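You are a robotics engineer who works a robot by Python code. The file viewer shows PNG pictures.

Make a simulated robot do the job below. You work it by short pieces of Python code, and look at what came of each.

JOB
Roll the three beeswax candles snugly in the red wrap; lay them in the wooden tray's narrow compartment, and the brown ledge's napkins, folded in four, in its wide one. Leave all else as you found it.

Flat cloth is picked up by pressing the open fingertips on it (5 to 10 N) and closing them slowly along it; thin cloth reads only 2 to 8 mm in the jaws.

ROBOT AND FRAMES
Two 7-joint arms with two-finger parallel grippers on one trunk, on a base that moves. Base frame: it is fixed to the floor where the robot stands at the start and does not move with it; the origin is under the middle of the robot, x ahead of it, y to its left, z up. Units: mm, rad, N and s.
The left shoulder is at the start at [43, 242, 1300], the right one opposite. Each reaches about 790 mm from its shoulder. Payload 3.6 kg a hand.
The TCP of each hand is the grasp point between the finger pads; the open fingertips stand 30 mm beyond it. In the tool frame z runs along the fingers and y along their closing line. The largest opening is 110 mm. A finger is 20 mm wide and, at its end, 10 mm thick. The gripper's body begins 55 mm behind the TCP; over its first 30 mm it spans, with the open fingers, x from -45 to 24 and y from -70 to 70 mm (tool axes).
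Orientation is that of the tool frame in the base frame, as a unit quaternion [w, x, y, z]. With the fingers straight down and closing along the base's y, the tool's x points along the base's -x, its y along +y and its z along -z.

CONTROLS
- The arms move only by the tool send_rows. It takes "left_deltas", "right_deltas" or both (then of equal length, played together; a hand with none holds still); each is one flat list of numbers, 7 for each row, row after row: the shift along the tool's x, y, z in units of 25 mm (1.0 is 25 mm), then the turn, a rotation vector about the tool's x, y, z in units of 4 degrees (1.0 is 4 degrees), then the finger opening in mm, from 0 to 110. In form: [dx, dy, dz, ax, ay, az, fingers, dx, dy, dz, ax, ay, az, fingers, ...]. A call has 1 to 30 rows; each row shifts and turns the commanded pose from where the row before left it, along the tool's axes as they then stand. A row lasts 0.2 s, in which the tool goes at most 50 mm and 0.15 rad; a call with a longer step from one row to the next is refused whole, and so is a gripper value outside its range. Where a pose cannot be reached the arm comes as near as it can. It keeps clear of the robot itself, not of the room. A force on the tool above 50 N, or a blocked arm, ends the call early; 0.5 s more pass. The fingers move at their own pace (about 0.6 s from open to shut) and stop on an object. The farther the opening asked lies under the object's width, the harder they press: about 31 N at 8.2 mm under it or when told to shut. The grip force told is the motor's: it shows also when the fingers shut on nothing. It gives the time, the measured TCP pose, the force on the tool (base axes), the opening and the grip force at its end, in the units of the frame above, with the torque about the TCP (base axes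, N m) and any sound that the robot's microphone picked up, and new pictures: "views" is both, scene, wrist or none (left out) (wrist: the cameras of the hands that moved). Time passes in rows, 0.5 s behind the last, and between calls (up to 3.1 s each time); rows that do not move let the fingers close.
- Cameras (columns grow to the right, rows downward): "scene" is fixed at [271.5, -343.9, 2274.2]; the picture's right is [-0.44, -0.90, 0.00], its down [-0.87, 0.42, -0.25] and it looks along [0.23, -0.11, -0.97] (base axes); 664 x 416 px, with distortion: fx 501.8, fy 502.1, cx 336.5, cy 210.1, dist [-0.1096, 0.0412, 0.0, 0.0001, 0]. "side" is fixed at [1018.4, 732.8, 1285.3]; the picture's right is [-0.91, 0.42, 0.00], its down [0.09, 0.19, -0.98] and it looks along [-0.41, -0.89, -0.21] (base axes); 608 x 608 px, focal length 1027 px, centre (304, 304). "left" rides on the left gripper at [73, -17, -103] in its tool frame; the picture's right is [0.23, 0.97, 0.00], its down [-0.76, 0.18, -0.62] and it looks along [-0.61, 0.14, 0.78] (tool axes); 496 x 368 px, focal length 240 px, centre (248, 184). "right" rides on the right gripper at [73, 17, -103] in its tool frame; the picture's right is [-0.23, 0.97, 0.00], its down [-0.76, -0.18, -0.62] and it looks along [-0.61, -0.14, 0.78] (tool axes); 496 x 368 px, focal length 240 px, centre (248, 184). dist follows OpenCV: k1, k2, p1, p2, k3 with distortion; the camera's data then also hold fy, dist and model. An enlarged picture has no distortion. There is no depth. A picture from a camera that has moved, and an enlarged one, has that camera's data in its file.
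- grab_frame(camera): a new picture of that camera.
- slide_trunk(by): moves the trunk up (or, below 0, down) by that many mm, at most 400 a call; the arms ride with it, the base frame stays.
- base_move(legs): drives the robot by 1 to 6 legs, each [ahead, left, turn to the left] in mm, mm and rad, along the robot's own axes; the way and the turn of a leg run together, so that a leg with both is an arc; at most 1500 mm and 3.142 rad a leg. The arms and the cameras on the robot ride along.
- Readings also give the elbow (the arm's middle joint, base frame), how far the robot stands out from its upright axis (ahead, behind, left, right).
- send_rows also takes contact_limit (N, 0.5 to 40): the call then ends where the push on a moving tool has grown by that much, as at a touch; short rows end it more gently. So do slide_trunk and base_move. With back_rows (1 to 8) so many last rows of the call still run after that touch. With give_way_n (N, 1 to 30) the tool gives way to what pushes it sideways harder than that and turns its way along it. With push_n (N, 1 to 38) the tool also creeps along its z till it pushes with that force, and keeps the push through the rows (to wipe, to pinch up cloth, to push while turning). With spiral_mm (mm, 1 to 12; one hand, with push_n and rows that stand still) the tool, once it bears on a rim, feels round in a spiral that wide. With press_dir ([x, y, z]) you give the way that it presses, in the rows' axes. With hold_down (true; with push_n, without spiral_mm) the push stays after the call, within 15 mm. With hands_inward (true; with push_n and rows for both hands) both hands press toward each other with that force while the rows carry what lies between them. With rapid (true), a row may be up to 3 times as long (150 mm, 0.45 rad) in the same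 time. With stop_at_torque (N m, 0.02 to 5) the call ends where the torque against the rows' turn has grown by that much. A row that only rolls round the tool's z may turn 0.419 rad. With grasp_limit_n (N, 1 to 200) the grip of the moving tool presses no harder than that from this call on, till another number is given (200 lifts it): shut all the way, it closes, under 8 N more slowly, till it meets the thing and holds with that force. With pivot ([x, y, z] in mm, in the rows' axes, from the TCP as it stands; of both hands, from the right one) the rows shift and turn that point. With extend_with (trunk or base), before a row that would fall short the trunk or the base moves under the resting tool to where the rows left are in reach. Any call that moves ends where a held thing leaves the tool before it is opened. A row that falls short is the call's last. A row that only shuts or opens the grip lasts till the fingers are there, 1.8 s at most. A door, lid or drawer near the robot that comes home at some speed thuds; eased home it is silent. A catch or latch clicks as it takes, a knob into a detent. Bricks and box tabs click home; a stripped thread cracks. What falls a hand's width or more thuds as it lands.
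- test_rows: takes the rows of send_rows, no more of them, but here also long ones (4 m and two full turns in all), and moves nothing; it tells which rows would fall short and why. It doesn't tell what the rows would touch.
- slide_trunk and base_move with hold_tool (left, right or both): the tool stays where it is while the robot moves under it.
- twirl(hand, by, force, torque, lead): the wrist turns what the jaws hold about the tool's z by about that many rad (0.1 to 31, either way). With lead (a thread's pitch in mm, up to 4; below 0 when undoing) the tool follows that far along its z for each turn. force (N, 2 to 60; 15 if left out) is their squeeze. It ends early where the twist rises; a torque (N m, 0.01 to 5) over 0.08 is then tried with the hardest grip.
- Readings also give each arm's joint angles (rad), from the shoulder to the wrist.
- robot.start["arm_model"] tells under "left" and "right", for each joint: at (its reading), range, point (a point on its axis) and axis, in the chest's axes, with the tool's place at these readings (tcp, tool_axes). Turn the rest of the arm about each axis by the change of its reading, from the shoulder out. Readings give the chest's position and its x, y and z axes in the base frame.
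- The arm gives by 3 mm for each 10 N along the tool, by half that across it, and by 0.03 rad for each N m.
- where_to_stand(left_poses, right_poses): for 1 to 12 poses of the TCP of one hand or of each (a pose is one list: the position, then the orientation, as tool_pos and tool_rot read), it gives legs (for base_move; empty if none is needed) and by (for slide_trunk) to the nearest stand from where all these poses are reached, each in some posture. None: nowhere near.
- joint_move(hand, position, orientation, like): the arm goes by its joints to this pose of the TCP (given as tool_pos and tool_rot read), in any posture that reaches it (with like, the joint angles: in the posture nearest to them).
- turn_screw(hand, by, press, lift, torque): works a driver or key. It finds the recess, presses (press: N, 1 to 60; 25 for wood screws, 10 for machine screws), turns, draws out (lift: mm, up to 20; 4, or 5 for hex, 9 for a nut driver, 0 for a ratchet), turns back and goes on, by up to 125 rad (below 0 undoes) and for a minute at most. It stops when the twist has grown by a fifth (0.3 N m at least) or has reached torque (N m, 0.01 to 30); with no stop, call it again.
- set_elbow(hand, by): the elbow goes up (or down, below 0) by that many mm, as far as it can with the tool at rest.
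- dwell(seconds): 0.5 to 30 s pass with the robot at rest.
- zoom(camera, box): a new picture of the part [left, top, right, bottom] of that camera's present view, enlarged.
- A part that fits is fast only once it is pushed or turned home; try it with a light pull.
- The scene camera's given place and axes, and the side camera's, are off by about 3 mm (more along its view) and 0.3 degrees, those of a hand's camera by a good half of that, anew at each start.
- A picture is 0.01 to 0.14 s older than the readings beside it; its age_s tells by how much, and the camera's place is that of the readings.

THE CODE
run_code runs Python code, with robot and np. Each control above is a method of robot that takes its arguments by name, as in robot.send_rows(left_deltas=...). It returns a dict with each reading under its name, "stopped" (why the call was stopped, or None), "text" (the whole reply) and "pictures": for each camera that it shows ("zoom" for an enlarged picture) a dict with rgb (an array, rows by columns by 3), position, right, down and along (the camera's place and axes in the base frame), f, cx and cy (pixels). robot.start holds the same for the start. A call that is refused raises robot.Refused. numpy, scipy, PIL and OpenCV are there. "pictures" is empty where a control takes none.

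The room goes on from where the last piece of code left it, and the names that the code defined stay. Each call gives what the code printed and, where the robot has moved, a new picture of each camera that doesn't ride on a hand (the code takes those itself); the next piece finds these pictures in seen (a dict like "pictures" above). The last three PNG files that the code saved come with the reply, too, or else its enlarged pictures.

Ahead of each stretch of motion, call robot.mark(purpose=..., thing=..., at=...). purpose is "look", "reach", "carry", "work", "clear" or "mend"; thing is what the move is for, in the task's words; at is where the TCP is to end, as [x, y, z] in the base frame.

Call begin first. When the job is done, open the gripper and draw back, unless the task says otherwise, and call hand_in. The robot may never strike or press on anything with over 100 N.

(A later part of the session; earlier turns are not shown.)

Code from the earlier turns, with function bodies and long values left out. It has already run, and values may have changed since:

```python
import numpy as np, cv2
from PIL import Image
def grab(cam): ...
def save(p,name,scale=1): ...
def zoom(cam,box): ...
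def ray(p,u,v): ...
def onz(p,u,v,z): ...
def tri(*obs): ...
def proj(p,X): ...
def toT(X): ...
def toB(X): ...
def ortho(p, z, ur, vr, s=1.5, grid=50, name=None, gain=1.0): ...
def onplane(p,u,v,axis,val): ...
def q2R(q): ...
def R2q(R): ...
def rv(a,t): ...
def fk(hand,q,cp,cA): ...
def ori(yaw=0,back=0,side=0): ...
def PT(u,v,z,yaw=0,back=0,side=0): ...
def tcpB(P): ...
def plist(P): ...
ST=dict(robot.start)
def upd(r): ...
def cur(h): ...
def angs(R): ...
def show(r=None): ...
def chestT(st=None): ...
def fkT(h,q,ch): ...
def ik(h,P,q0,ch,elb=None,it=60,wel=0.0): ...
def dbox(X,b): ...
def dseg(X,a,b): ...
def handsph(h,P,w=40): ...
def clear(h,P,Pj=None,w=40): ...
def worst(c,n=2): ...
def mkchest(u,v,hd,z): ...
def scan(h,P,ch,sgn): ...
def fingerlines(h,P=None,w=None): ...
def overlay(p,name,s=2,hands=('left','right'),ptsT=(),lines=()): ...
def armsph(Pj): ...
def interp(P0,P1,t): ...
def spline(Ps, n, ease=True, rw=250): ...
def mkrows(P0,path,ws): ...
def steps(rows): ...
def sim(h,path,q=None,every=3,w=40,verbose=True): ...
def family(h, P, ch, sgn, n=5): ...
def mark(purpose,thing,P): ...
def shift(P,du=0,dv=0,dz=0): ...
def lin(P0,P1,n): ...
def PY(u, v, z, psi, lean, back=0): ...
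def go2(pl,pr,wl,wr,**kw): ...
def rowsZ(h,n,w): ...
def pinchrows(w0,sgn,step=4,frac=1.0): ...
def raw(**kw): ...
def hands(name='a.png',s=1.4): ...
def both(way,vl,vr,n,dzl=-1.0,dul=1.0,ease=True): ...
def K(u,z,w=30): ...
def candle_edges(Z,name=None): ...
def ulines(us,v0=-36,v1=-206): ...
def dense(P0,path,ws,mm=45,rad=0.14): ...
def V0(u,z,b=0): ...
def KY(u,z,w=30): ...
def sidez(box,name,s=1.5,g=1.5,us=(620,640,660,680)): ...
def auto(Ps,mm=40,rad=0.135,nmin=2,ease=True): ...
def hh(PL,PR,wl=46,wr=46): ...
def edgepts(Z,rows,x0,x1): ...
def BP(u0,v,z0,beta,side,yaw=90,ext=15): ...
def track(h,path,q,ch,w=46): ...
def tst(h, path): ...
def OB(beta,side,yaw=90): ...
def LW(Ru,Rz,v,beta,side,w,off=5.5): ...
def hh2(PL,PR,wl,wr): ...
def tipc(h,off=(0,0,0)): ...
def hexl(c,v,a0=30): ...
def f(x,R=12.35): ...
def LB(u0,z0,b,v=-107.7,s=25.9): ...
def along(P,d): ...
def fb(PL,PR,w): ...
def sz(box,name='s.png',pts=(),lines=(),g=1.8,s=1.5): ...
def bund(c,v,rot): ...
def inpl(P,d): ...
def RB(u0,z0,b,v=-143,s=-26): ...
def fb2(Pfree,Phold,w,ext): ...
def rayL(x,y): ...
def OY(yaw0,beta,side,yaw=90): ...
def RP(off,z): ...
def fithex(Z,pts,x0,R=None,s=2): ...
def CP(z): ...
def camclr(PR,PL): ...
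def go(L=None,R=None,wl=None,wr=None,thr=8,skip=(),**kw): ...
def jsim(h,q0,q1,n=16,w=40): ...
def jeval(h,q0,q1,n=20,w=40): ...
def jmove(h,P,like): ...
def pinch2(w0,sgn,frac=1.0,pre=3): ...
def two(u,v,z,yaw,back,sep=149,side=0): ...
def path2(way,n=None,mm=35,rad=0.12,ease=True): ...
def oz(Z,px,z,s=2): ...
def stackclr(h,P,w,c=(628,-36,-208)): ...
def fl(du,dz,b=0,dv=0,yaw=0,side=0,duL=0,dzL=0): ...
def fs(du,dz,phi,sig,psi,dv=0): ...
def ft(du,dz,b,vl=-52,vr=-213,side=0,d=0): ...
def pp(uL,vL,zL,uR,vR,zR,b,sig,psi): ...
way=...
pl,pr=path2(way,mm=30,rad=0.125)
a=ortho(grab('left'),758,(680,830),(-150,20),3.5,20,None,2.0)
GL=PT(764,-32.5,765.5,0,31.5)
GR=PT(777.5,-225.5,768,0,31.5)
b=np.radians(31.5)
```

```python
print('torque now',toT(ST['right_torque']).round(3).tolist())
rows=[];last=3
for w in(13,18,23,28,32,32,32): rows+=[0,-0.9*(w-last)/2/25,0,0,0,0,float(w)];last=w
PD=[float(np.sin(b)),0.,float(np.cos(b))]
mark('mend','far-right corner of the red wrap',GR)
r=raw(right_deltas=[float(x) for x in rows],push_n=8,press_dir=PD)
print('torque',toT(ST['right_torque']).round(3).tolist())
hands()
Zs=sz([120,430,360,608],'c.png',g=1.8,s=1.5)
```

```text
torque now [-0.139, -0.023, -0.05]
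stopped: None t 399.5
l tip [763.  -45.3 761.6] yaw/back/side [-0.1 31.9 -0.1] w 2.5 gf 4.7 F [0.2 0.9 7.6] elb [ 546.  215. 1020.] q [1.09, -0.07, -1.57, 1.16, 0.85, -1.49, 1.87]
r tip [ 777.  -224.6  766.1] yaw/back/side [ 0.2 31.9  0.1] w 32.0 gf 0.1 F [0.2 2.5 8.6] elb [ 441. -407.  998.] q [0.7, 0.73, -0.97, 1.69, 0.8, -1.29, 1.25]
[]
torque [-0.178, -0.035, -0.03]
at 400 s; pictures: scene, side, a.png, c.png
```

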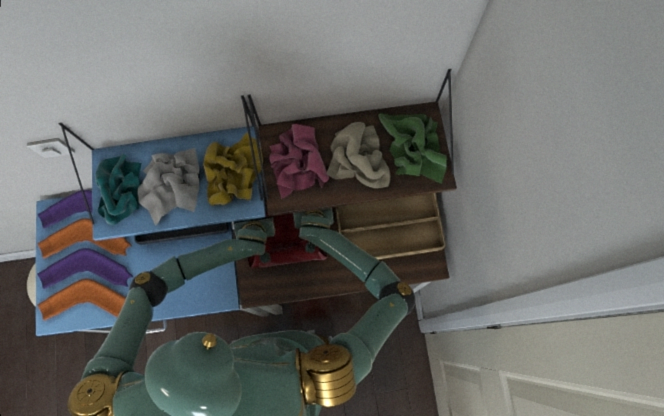

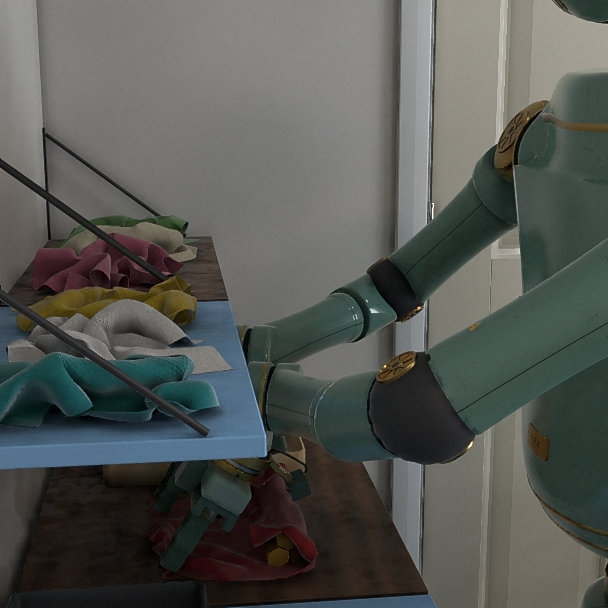

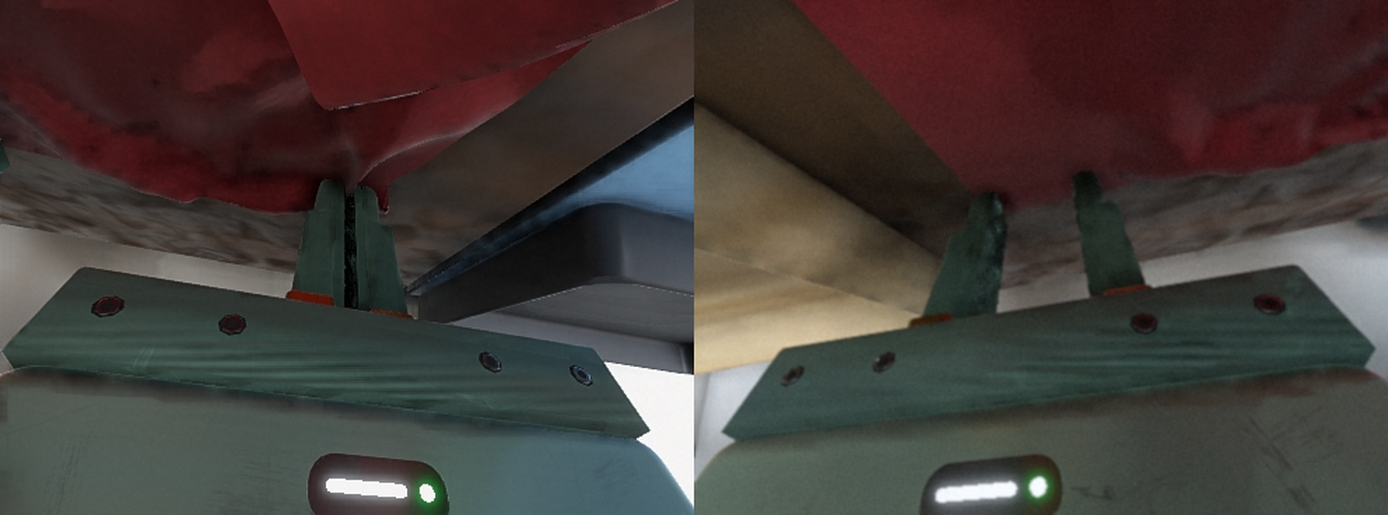

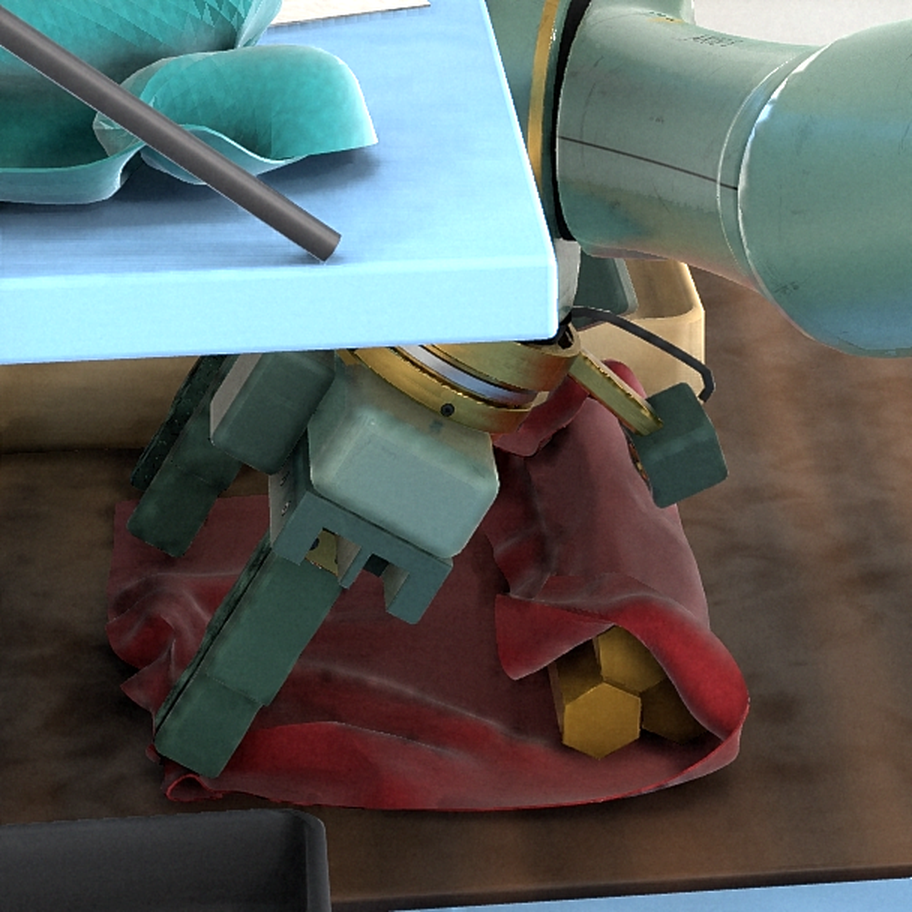

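```python
P=cur('right');G=(P[0],rv([1,0,0],-np.radians(1.0))@P[1])
r=raw(right_deltas=mkrows(P,[G,G,G,G],32),push_n=9,press_dir=PD)
F=toT(ST['right_force']);T=toT(ST['right_torque']);print('torque',T.round(3).tolist(),'balance',round(T[0]+0.06-0.031*F[1],3))
```

```text
stopped: None t 400.5
l tip [763.1 -45.3 761.6] yaw/back/side [-0.  31.9 -0.2] w 2.5 gf 4.1 F [0.1 1.2 7.5] elb [ 546.  215. 1020.] q [1.09, -0.07, -1.57, 1.16, 0.85, -1.49, 1.87]
r tip [ 777.1 -224.9  765.9] yaw/back/side [ 0.2 31.7  1.1] w 32.0 gf 0.1 F [-0.1  2.3  8.1] elb [ 442. -405.  998.] q [0.7, 0.73, -0.98, 1.69, 0.8, -1.32, 1.25]
[]
torque [-0.152, 0.015, -0.05] balance -0.162
at 401 s; pictures: scene, side
```

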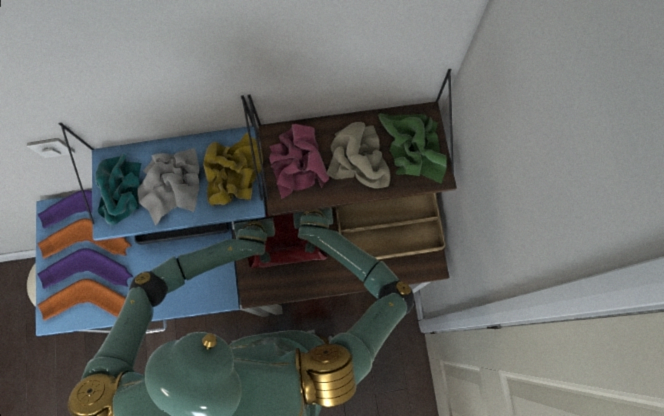

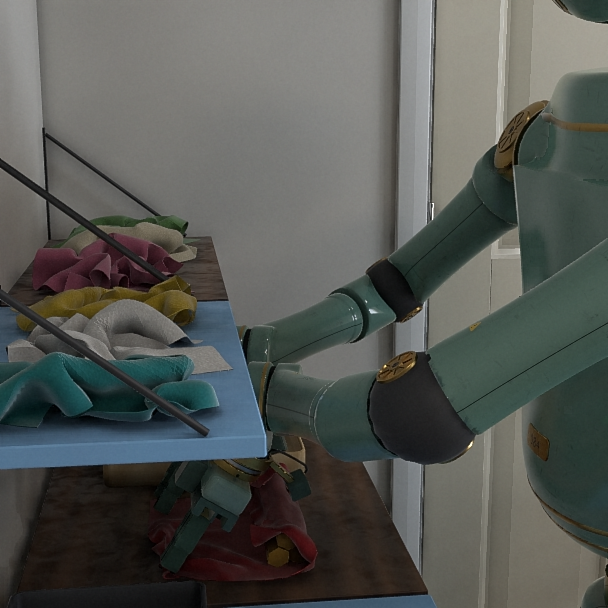

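```python
P=cur('right');G=(P[0],rv([1,0,0],-np.radians(1.2))@P[1])
r=raw(right_deltas=mkrows(P,[G,G,G],32),push_n=9,press_dir=PD)
F=toT(ST['right_force']);T=toT(ST['right_torque']);print('torque',T.round(3).tolist(),'balance',round(T[0]+0.06-0.031*F[1],3))
Z1=zoom('right',[170,90,330,210]);save(np.clip(Z1['rgb']*1.8,0,255).astype(np.uint8),'a.png',2)
```

```text
stopped: None t 401.3
l tip [763.1 -45.3 761.6] yaw/back/side [-0.  31.9 -0.2] w 2.5 gf 4.1 F [0.2 1.3 7.6] elb [ 546.  215. 1020.] q [1.09, -0.07, -1.57, 1.16, 0.85, -1.49, 1.87]
r tip [ 777.1 -225.   765.9] yaw/back/side [ 0.2 31.8  1.8] w 32.2 gf 0.1 F [-0.3  1.   8.6] elb [ 443. -404.  997.] q [0.7, 0.72, -0.98, 1.69, 0.79, -1.33, 1.26]
[]
torque [0.013, 0.025, -0.04] balance 0.041
at 401 s; pictures: scene, side, a.png
```

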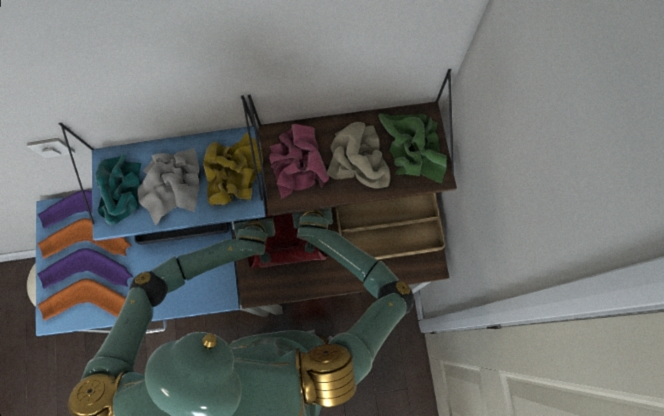

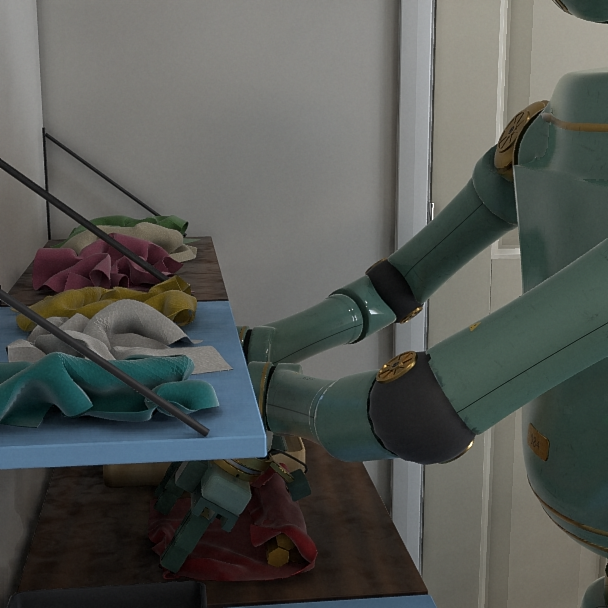

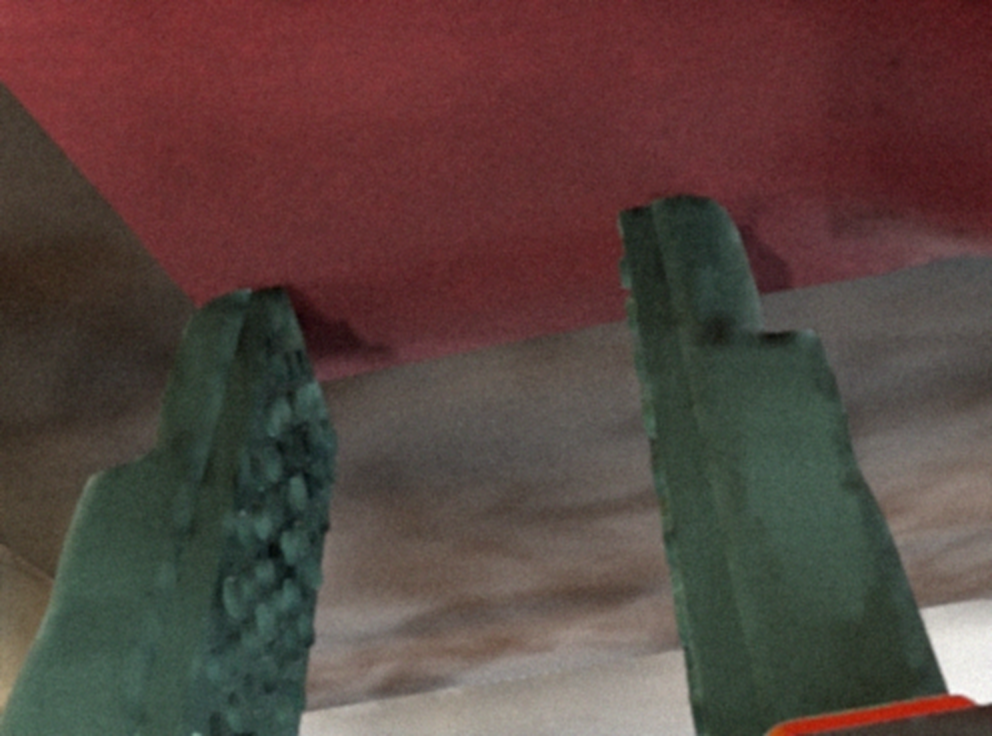

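```python
mark('work','red wrap',GR)
r=raw(right_deltas=pinch2(32,1,0.9,pre=0),push_n=9,press_dir=PD)
Z1=zoom('right',[170,90,330,210]);save(np.clip(Z1['rgb']*1.8,0,255).astype(np.uint8),'a.png',2)
```

```text
stopped: None t 403.1
l tip [763.  -45.5 761.6] yaw/back/side [-0.  31.9 -0.2] w 2.2 gf 4.1 F [-0.   1.5  7.5] elb [ 546.  215. 1020.] q [1.09, -0.07, -1.57, 1.16, 0.85, -1.5, 1.87]
r tip [ 777.8 -214.7  765.9] yaw/back/side [-0.1 32.   2.4] w 2.2 gf 6.5 F [-0.  -1.6  9.4] elb [ 447. -395.  992.] q [0.7, 0.69, -0.98, 1.69, 0.77, -1.36, 1.28]
[]
at 403 s; pictures: scene, side, a.png
```

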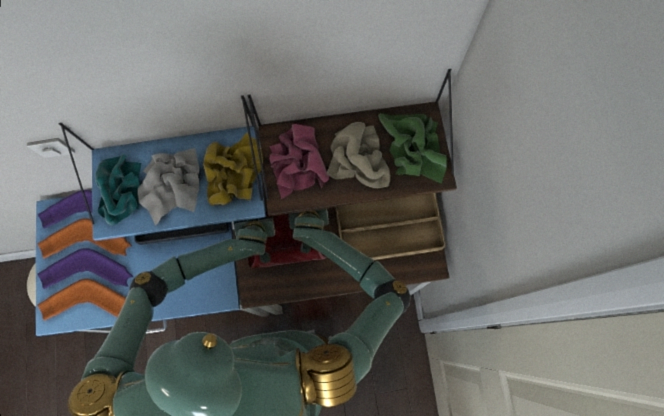

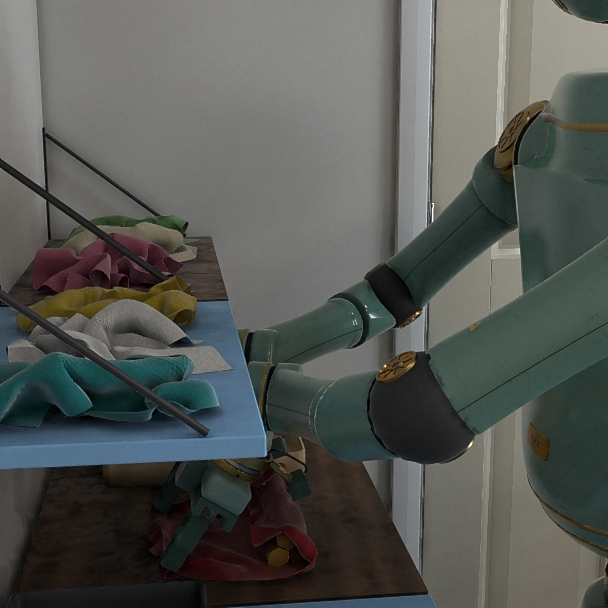

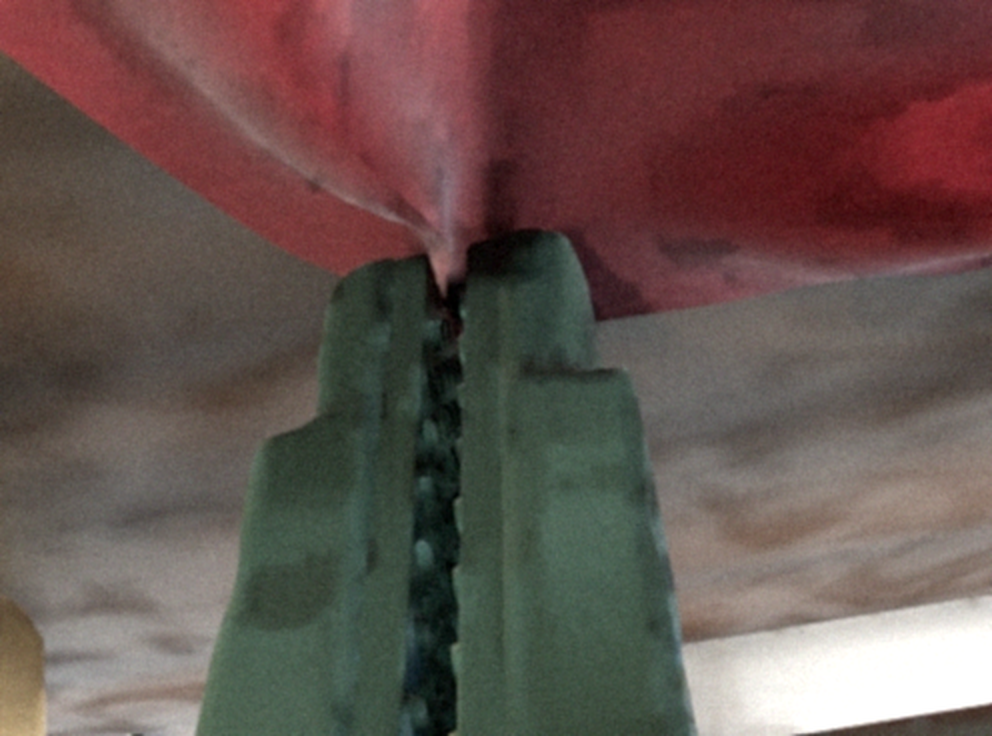

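```python
US=(629.5,633.0);Z0=(758.0,762.0)
def fc(CL,CR,b,vl=-46.5,vr=-213.5):
    e=10*np.array([np.cos(np.radians(b)),0,np.sin(np.radians(b))])
    return (np.array([US[0]+CL[0],vl,Z0[0]+CL[1]])+e,ori(0,b,0)),(np.array([US[1]+CR[0],vr,Z0[1]+CR[1]])+e,ori(0,b,1))
W1=[fc((112,28),(122,30),38),fc((82,62),(89,69),47),fc((40,85),(43,95),60)]
W2=[fc((0,82),(-3,92),71),fc((-22,67),(-29,73),81),fc((-33,52),(-43,54),91)]
pl,pr=path2(W1+W2,mm=18,rad=0.09);print(len(pl),min(hh2(a,b_,3,3)[0] for a,b_ in zip(pl,pr)))
print([stackclr('left',Q,3,(629,-36,-208)) for Q in pl],[stackclr('right',Q,3,(633,-46,-218)) for Q in pr])
qL=sim('left',pl,every=4,w=3);qR=sim('right',pr,every=4,w=3)
print(robot.test_rows(left_deltas=mkrows(cur('left'),pl,0),right_deltas=mkrows(cur('right'),pr,0))['text'][:500])
```

```text
23 25
[19, 24, 30, 36, 42, 50, 58, 64, 61, 58, 55, 50, 43, 38, 36, 33, 30, 28, 27, 27, 26, 26, 26] [21, 26, 31, 37, 44, 52, 61, 70, 73, 72, 69, 63, 56, 51, 50, 47, 44, 41, 39, 39, 38, 38, 38]
0 [761. -46. 768.] e0 elb [ 545.  218. 1020.] [1.09, -0.07, -1.57, 1.19, 0.84, -1.52, 1.89] [('ledge', (40, 'h0')), ('bin', (51, 'h25'))]
4 [744. -46. 800.] e0 elb [ 545.  233. 1016.] [1.08, -0.02, -1.59, 1.39, 0.77, -1.69, 2.06] [('ledge', (54, 'h0')), ('bin', (81, 'h25'))]
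8 [709. -46. 835.] e0 elb [ 534.  242. 1000.] [1.02, 0.01, -1.62, 1.61, 0.65, -1.95, 2.26] [('table', (89, 'h3')), ('ledge', (92, 'h6'))]
12 [658. -46. 851.] e0 elb [504. 239. 969.] [0.89, -0.0, -1.74, 1.72, 0.41, -2.21, 2.45] [('table', (65, 'h3')), ('ledge', (139, 'h5'))]
16 [616. -46. 841.] e0 elb [471. 229. 945.] [0.77, -0.04, -1.89, 1.62, 0.17, -2.34, 2.62] [('table', (30, 'h3')), ('ledge', (183, 'a9'))]
20 [600. -46. 825.] e0 elb [450. 216. 933.] [0.7, -0.08, -1.98, 1.44, 0.02, -2.38, 2.75] [('table', (19, 'h3')), ('tray', (203, 'h9'))]
22 [596. -46. 820.] e0 elb [443. 211. 930.] [0.68, -0.1, -2.01, 1.36, -0.02, -2.39, 2.8] [('table', (17, 'h3')), ('tray', (203, 'h9'))]
left min [('table', (17, 'h3', 22)), ('ledge', (40, 'h0', 0)), ('bin', (51, 'h25', 0)), ('rod', (90, 'h0', 0))]
0 [ 776. -214.  772.] e0 elb [ 442. -399.  994.] [0.69, 0.7, -0.98, 1.72, 0.76, -1.36, 1.3] [('ledge', (30, 'h0')), ('tray', (48, 'h9'))]
4 [ 757. -214.  807.] e0 elb [ 419. -421.  999.] [0.62, 0.79, -0.95, 1.92, 0.64, -1.37, 1.41] [('ledge', (40, 'h0')), ('tray', (71, 'h9'))]
8 [ 719. -214.  847.] e0 elb [ 381. -446. 1006.] [0.47, 0.9, -0.92, 2.17, 0.39, -1.39, 1.57] [('ledge', (77, 'h6')), ('tray', (95, 'h9'))]
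12 [ 662. -214.  865.] e0 elb [ 327. -462. 1009.] [0.22, 0.98, -0.96, 2.32, -0.15, -1.35, 1.81] [('table', (79, 'h3')), ('tray', (93, 'h9'))]
16 [ 614. -214.  853.] e0 elb [ 285. -459. 1002.] [0.01, 0.97, -1.04, 2.23, -0.74, -1.34, 2.13] [('table', (41, 'h3')), ('tray', (85, 'h9'))]
20 [ 594. -214.  832.] e0 elb [ 270. -442.  985.] [-0.04, 0.89, -1.08, 2.03, -1.07, -1.41, 2.39] [('table', (24, 'h3')), ('tray', (82, 'h9'))]
22 [ 590. -214.  826.] e0 elb [ 267. -435.  978.] [-0.05, 0.86, -1.09, 1.95, -1.16, -1.44, 2.48] [('table', (24, 'h3')), ('tray', (82, 'h9'))]
right min [('table', (24, 'h3', 20)), ('ledge', (29, 'h0', 1)), ('tray', (48, 'h9', 0)), ('rod', (90, 'h0', 0))]
every row is in reach
at 403 s; pictures: scene, side
```

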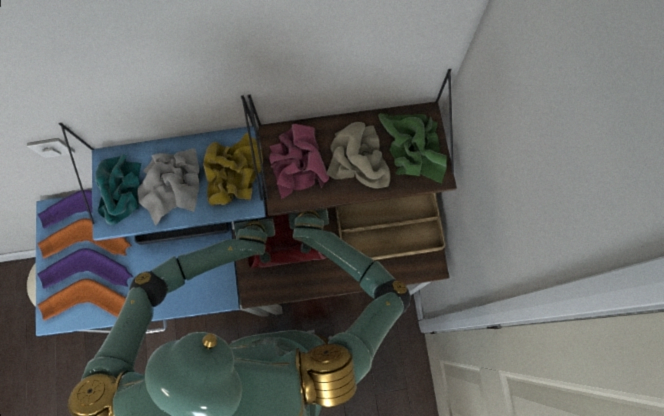

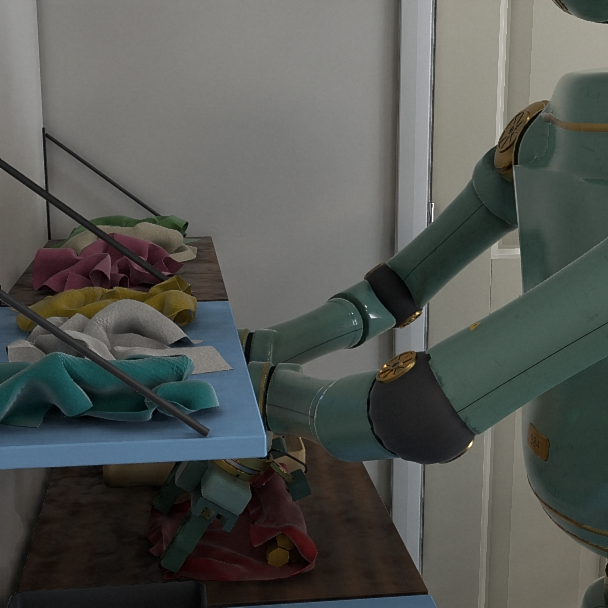

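```python
pl,pr=path2(W1+W2[:1],mm=18,rad=0.09);print(len(pl))
mark('work','red wrap',W2[-1][1])
r=go(L=pl,R=pr,wl=0,wr=0)
hands()
Zs=sz([200,440,380,608],'c.png',g=1.8,s=1.5)
Z=zoom('scene',[235,215,335,300]);ortho(Z,830,(520,760),(-290,20),3,50,'b.png',1.5)
```

```text
15
stopped: None t 407.2
l tip [634.2 -45.5 846.4] yaw/back/side [ 0.  70.5 -0.1] w 2.0 gf 3.3 F [ 0.2 -0.6  0. ] elb [486. 236. 953.] q [0.82, -0.01, -1.81, 1.7, 0.28, -2.28, 2.53]
r tip [ 633.8 -212.8  860.5] yaw/back/side [ 0.9 70.6  0.3] w 2.0 gf 6.1 F [-0.   0.4  0.2] elb [ 303. -464. 1007.] q [0.09, 0.99, -1.0, 2.31, -0.46, -1.34, 1.95]
["left joints allow a turn about the tool's z of: [6.283, -1.222]", "right joints allow a turn about the tool's z of: [2.967, -5.934]"]
left err [ 1.4  1.  -3.1] [('table', (46, 'h3')), ('ledge', (166, 'a9')), ('bin', (188, 'h28'))]
right err [ 0.5  0.7 -2.9] [('table', (59, 'h3')), ('tray', (87, 'h9')), ('frame', (108, 'a9'))]
at 407 s; pictures: scene, side, a.png, c.png, b.png
```

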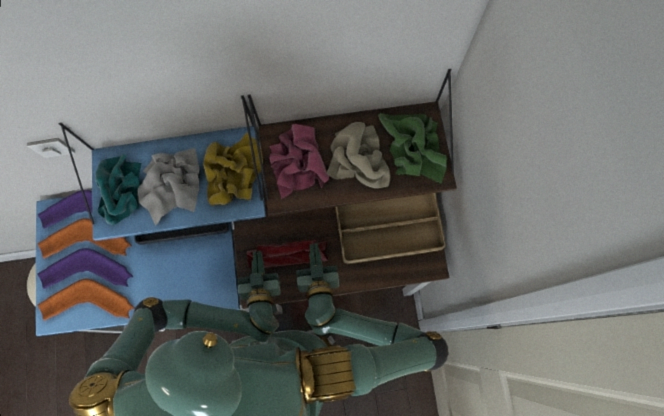

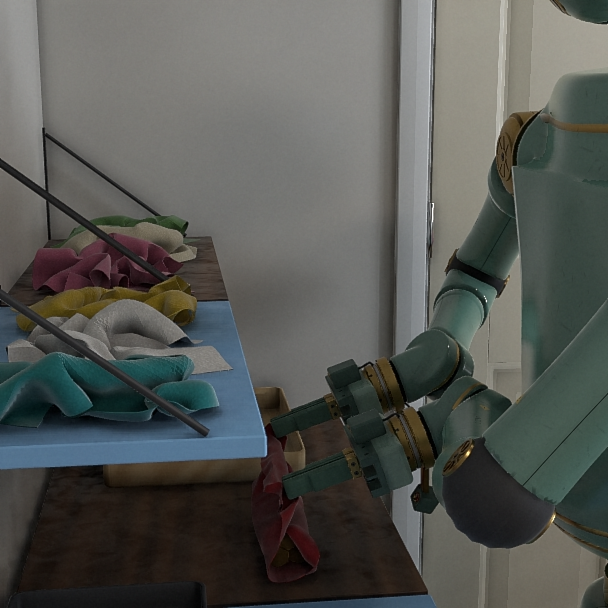

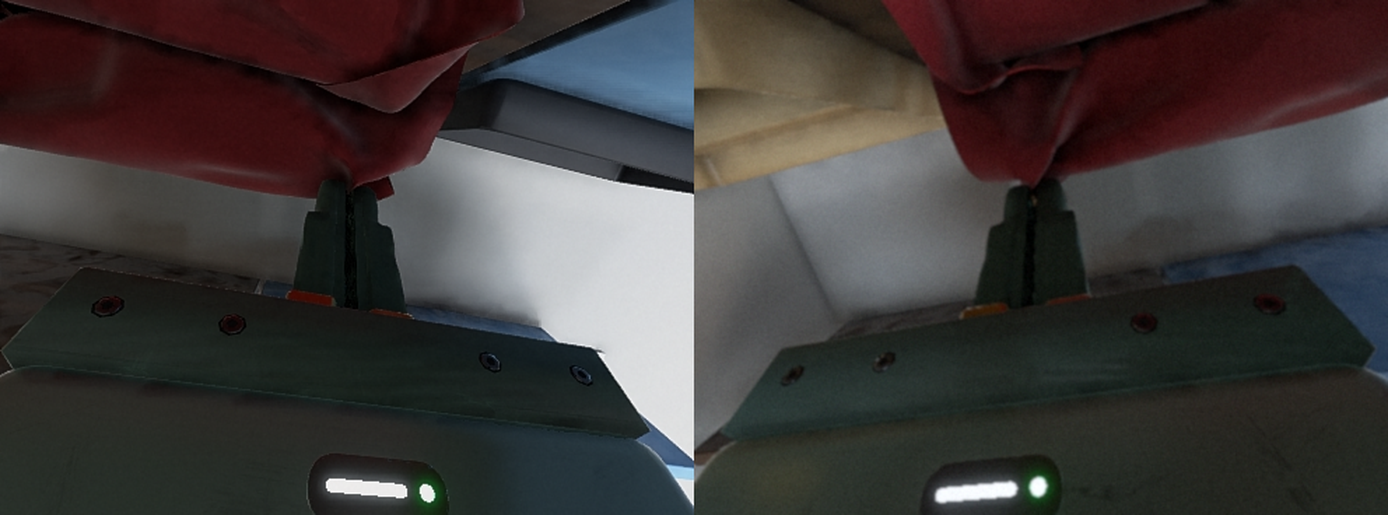

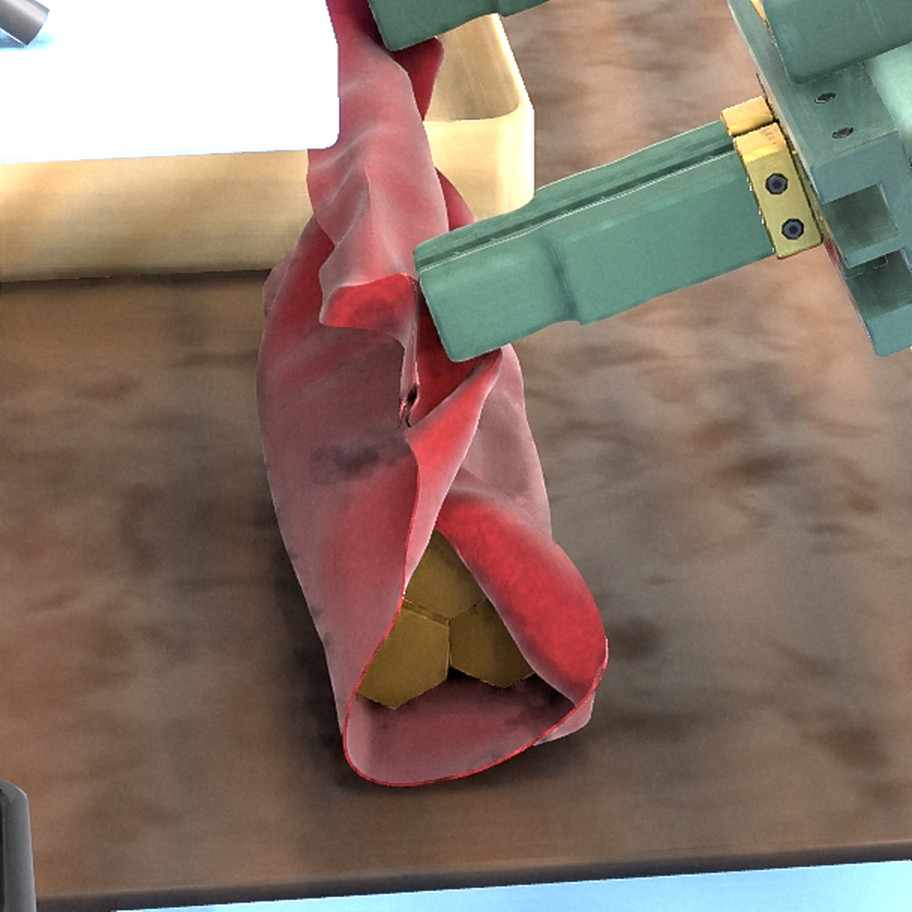

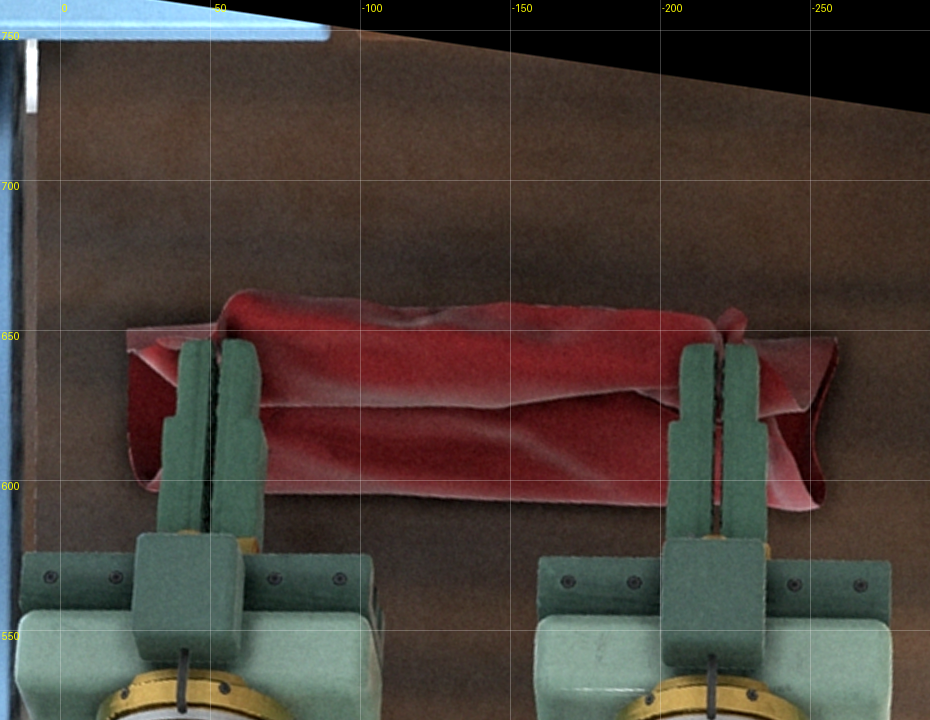

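```python
W2=[fc((-22,67),(-29,73),81),fc((-34,52),(-45,54),93)]
pl,pr=path2(W2,mm=10,rad=0.07);print(len(pl))
r=go(L=pl,R=pr,wl=0,wr=0)
Zs=sz([220,450,378,608],'c.png',g=1.8,s=1.5)
Z=zoom('scene',[235,215,335,300]);ortho(Z,810,(520,760),(-290,20),3,50,'b.png',1.5)
```

```text
9
stopped: None t 409.6
l tip [595.1 -46.6 819.9] yaw/back/side [-178.8   86.9  179. ] w 2.0 gf 2.9 F [ 0.4 -0.6  0.2] elb [420. 218. 917.] q [0.58, -0.07, -1.9, 1.33, -0.29, -2.25, 2.67]
r tip [ 586.9 -213.   826.4] yaw/back/side [ 178.3   87.2 -177.5] w 2.0 gf 5.9 F [0.  0.3 0.2] elb [ 265. -432.  975.] q [-0.06, 0.84, -1.08, 1.93, -1.2, -1.46, 2.52]
["left joints allow a turn about the tool's z of: [6.283, -0.698]", "right joints allow a turn about the tool's z of: [0.524, -6.283]"]
left err [ 0.1 -0.1 -0.1] [('table', (15, 'h3')), ('tray', (203, 'h9')), ('bin', (216, 'h28'))]
right err [-0.6  0.5  0.4] [('table', (24, 'h3')), ('tray', (84, 'h9')), ('wallR', (147, 'a9'))]
at 410 s; pictures: scene, side, c.png, b.png
```

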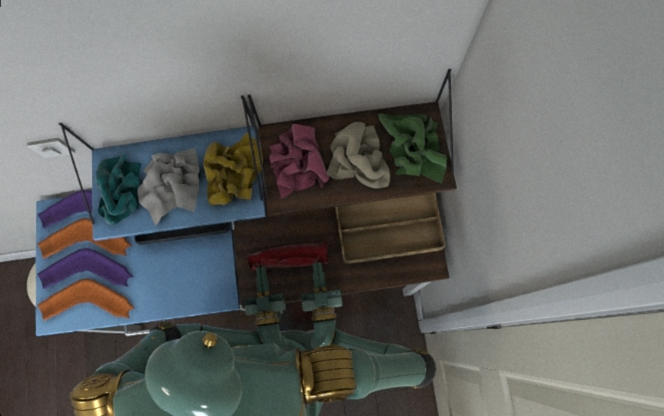

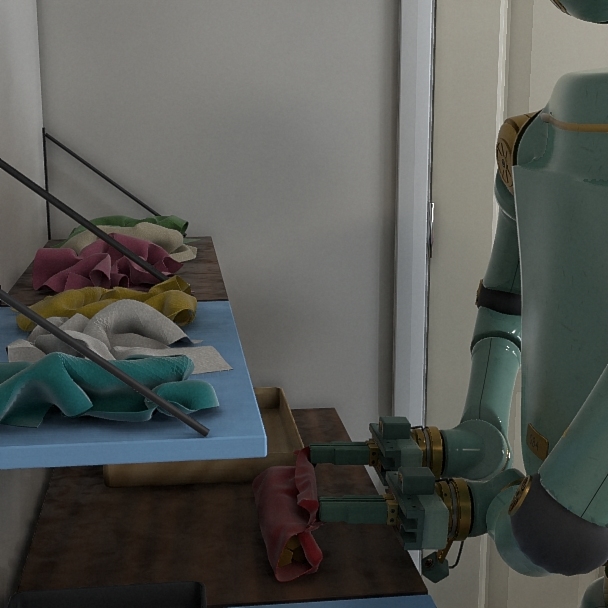

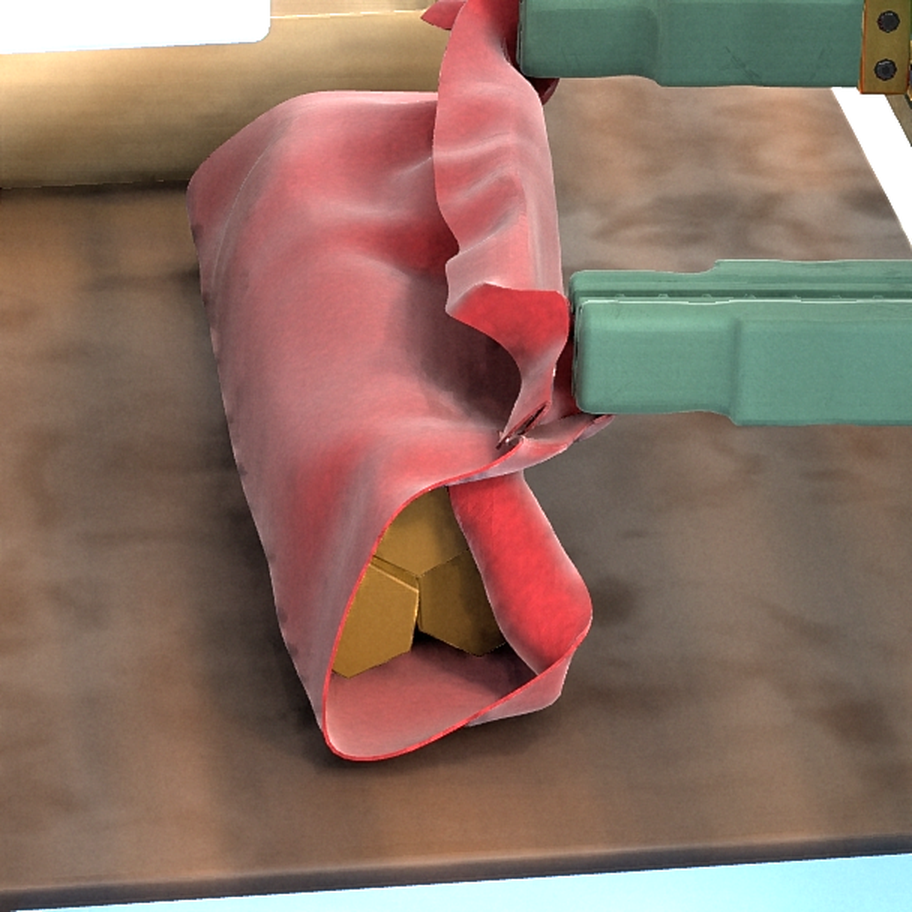

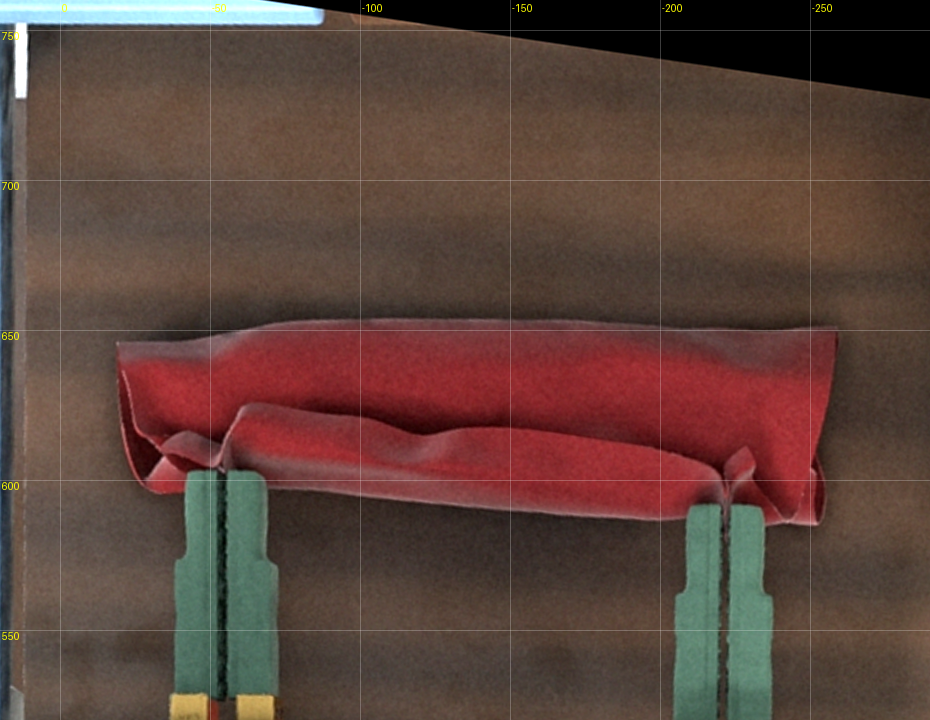

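```python
PL,PR=cur('left'),cur('right')
off=[(-0.5,-5),(-1,-7),(-4,-8),(-10,-8),(-15,-7)]
pl=[shift(PL,a,0,b_) for a,b_ in off];pr=[shift(PR,a,0,b_) for a,b_ in off]
mark('clear','red wrap',pr[-1])
r=go(L=pl,R=pr,wl=[0,26,26,26,26],wr=[0,26,26,26,26])
Zs=sz([220,450,378,608],'c.png',g=1.8,s=1.5)
Z=zoom('scene',[235,215,335,300]);ortho(Z,785,(520,760),(-290,20),3,50,'b.png',1.5)
hands()
```

```text
stopped: None t 411.2
l tip [580.5 -47.  812.8] yaw/back/side [ 179.7   86.9 -179.5] w 26.0 gf 0.1 F [ 0.5 -0.7  0. ] elb [408. 216. 912.] q [0.54, -0.07, -1.9, 1.31, -0.32, -2.26, 2.68]
r tip [ 572.  -213.4  818.6] yaw/back/side [ 176.7   87.2 -176. ] w 26.0 gf 0.0 F [0.1 0.3 0. ] elb [ 256. -431.  974.] q [-0.09, 0.84, -1.09, 1.91, -1.23, -1.48, 2.55]
["left joints allow a turn about the tool's z of: [6.283, -0.524]", "right joints allow a turn about the tool's z of: [0.349, -6.283]"]
left err [ 0.4 -0.4 -0.1] [('table', (28, 'h25')), ('tray', (209, 'h9')), ('bin', (230, 'h28'))]
right err [ 0.1 -0.4 -0.8] [('table', (36, 'h25')), ('tray', (98, 'h9')), ('wallR', (149, 'a9'))]
at 411 s; pictures: scene, side, c.png, b.png, a.png
```

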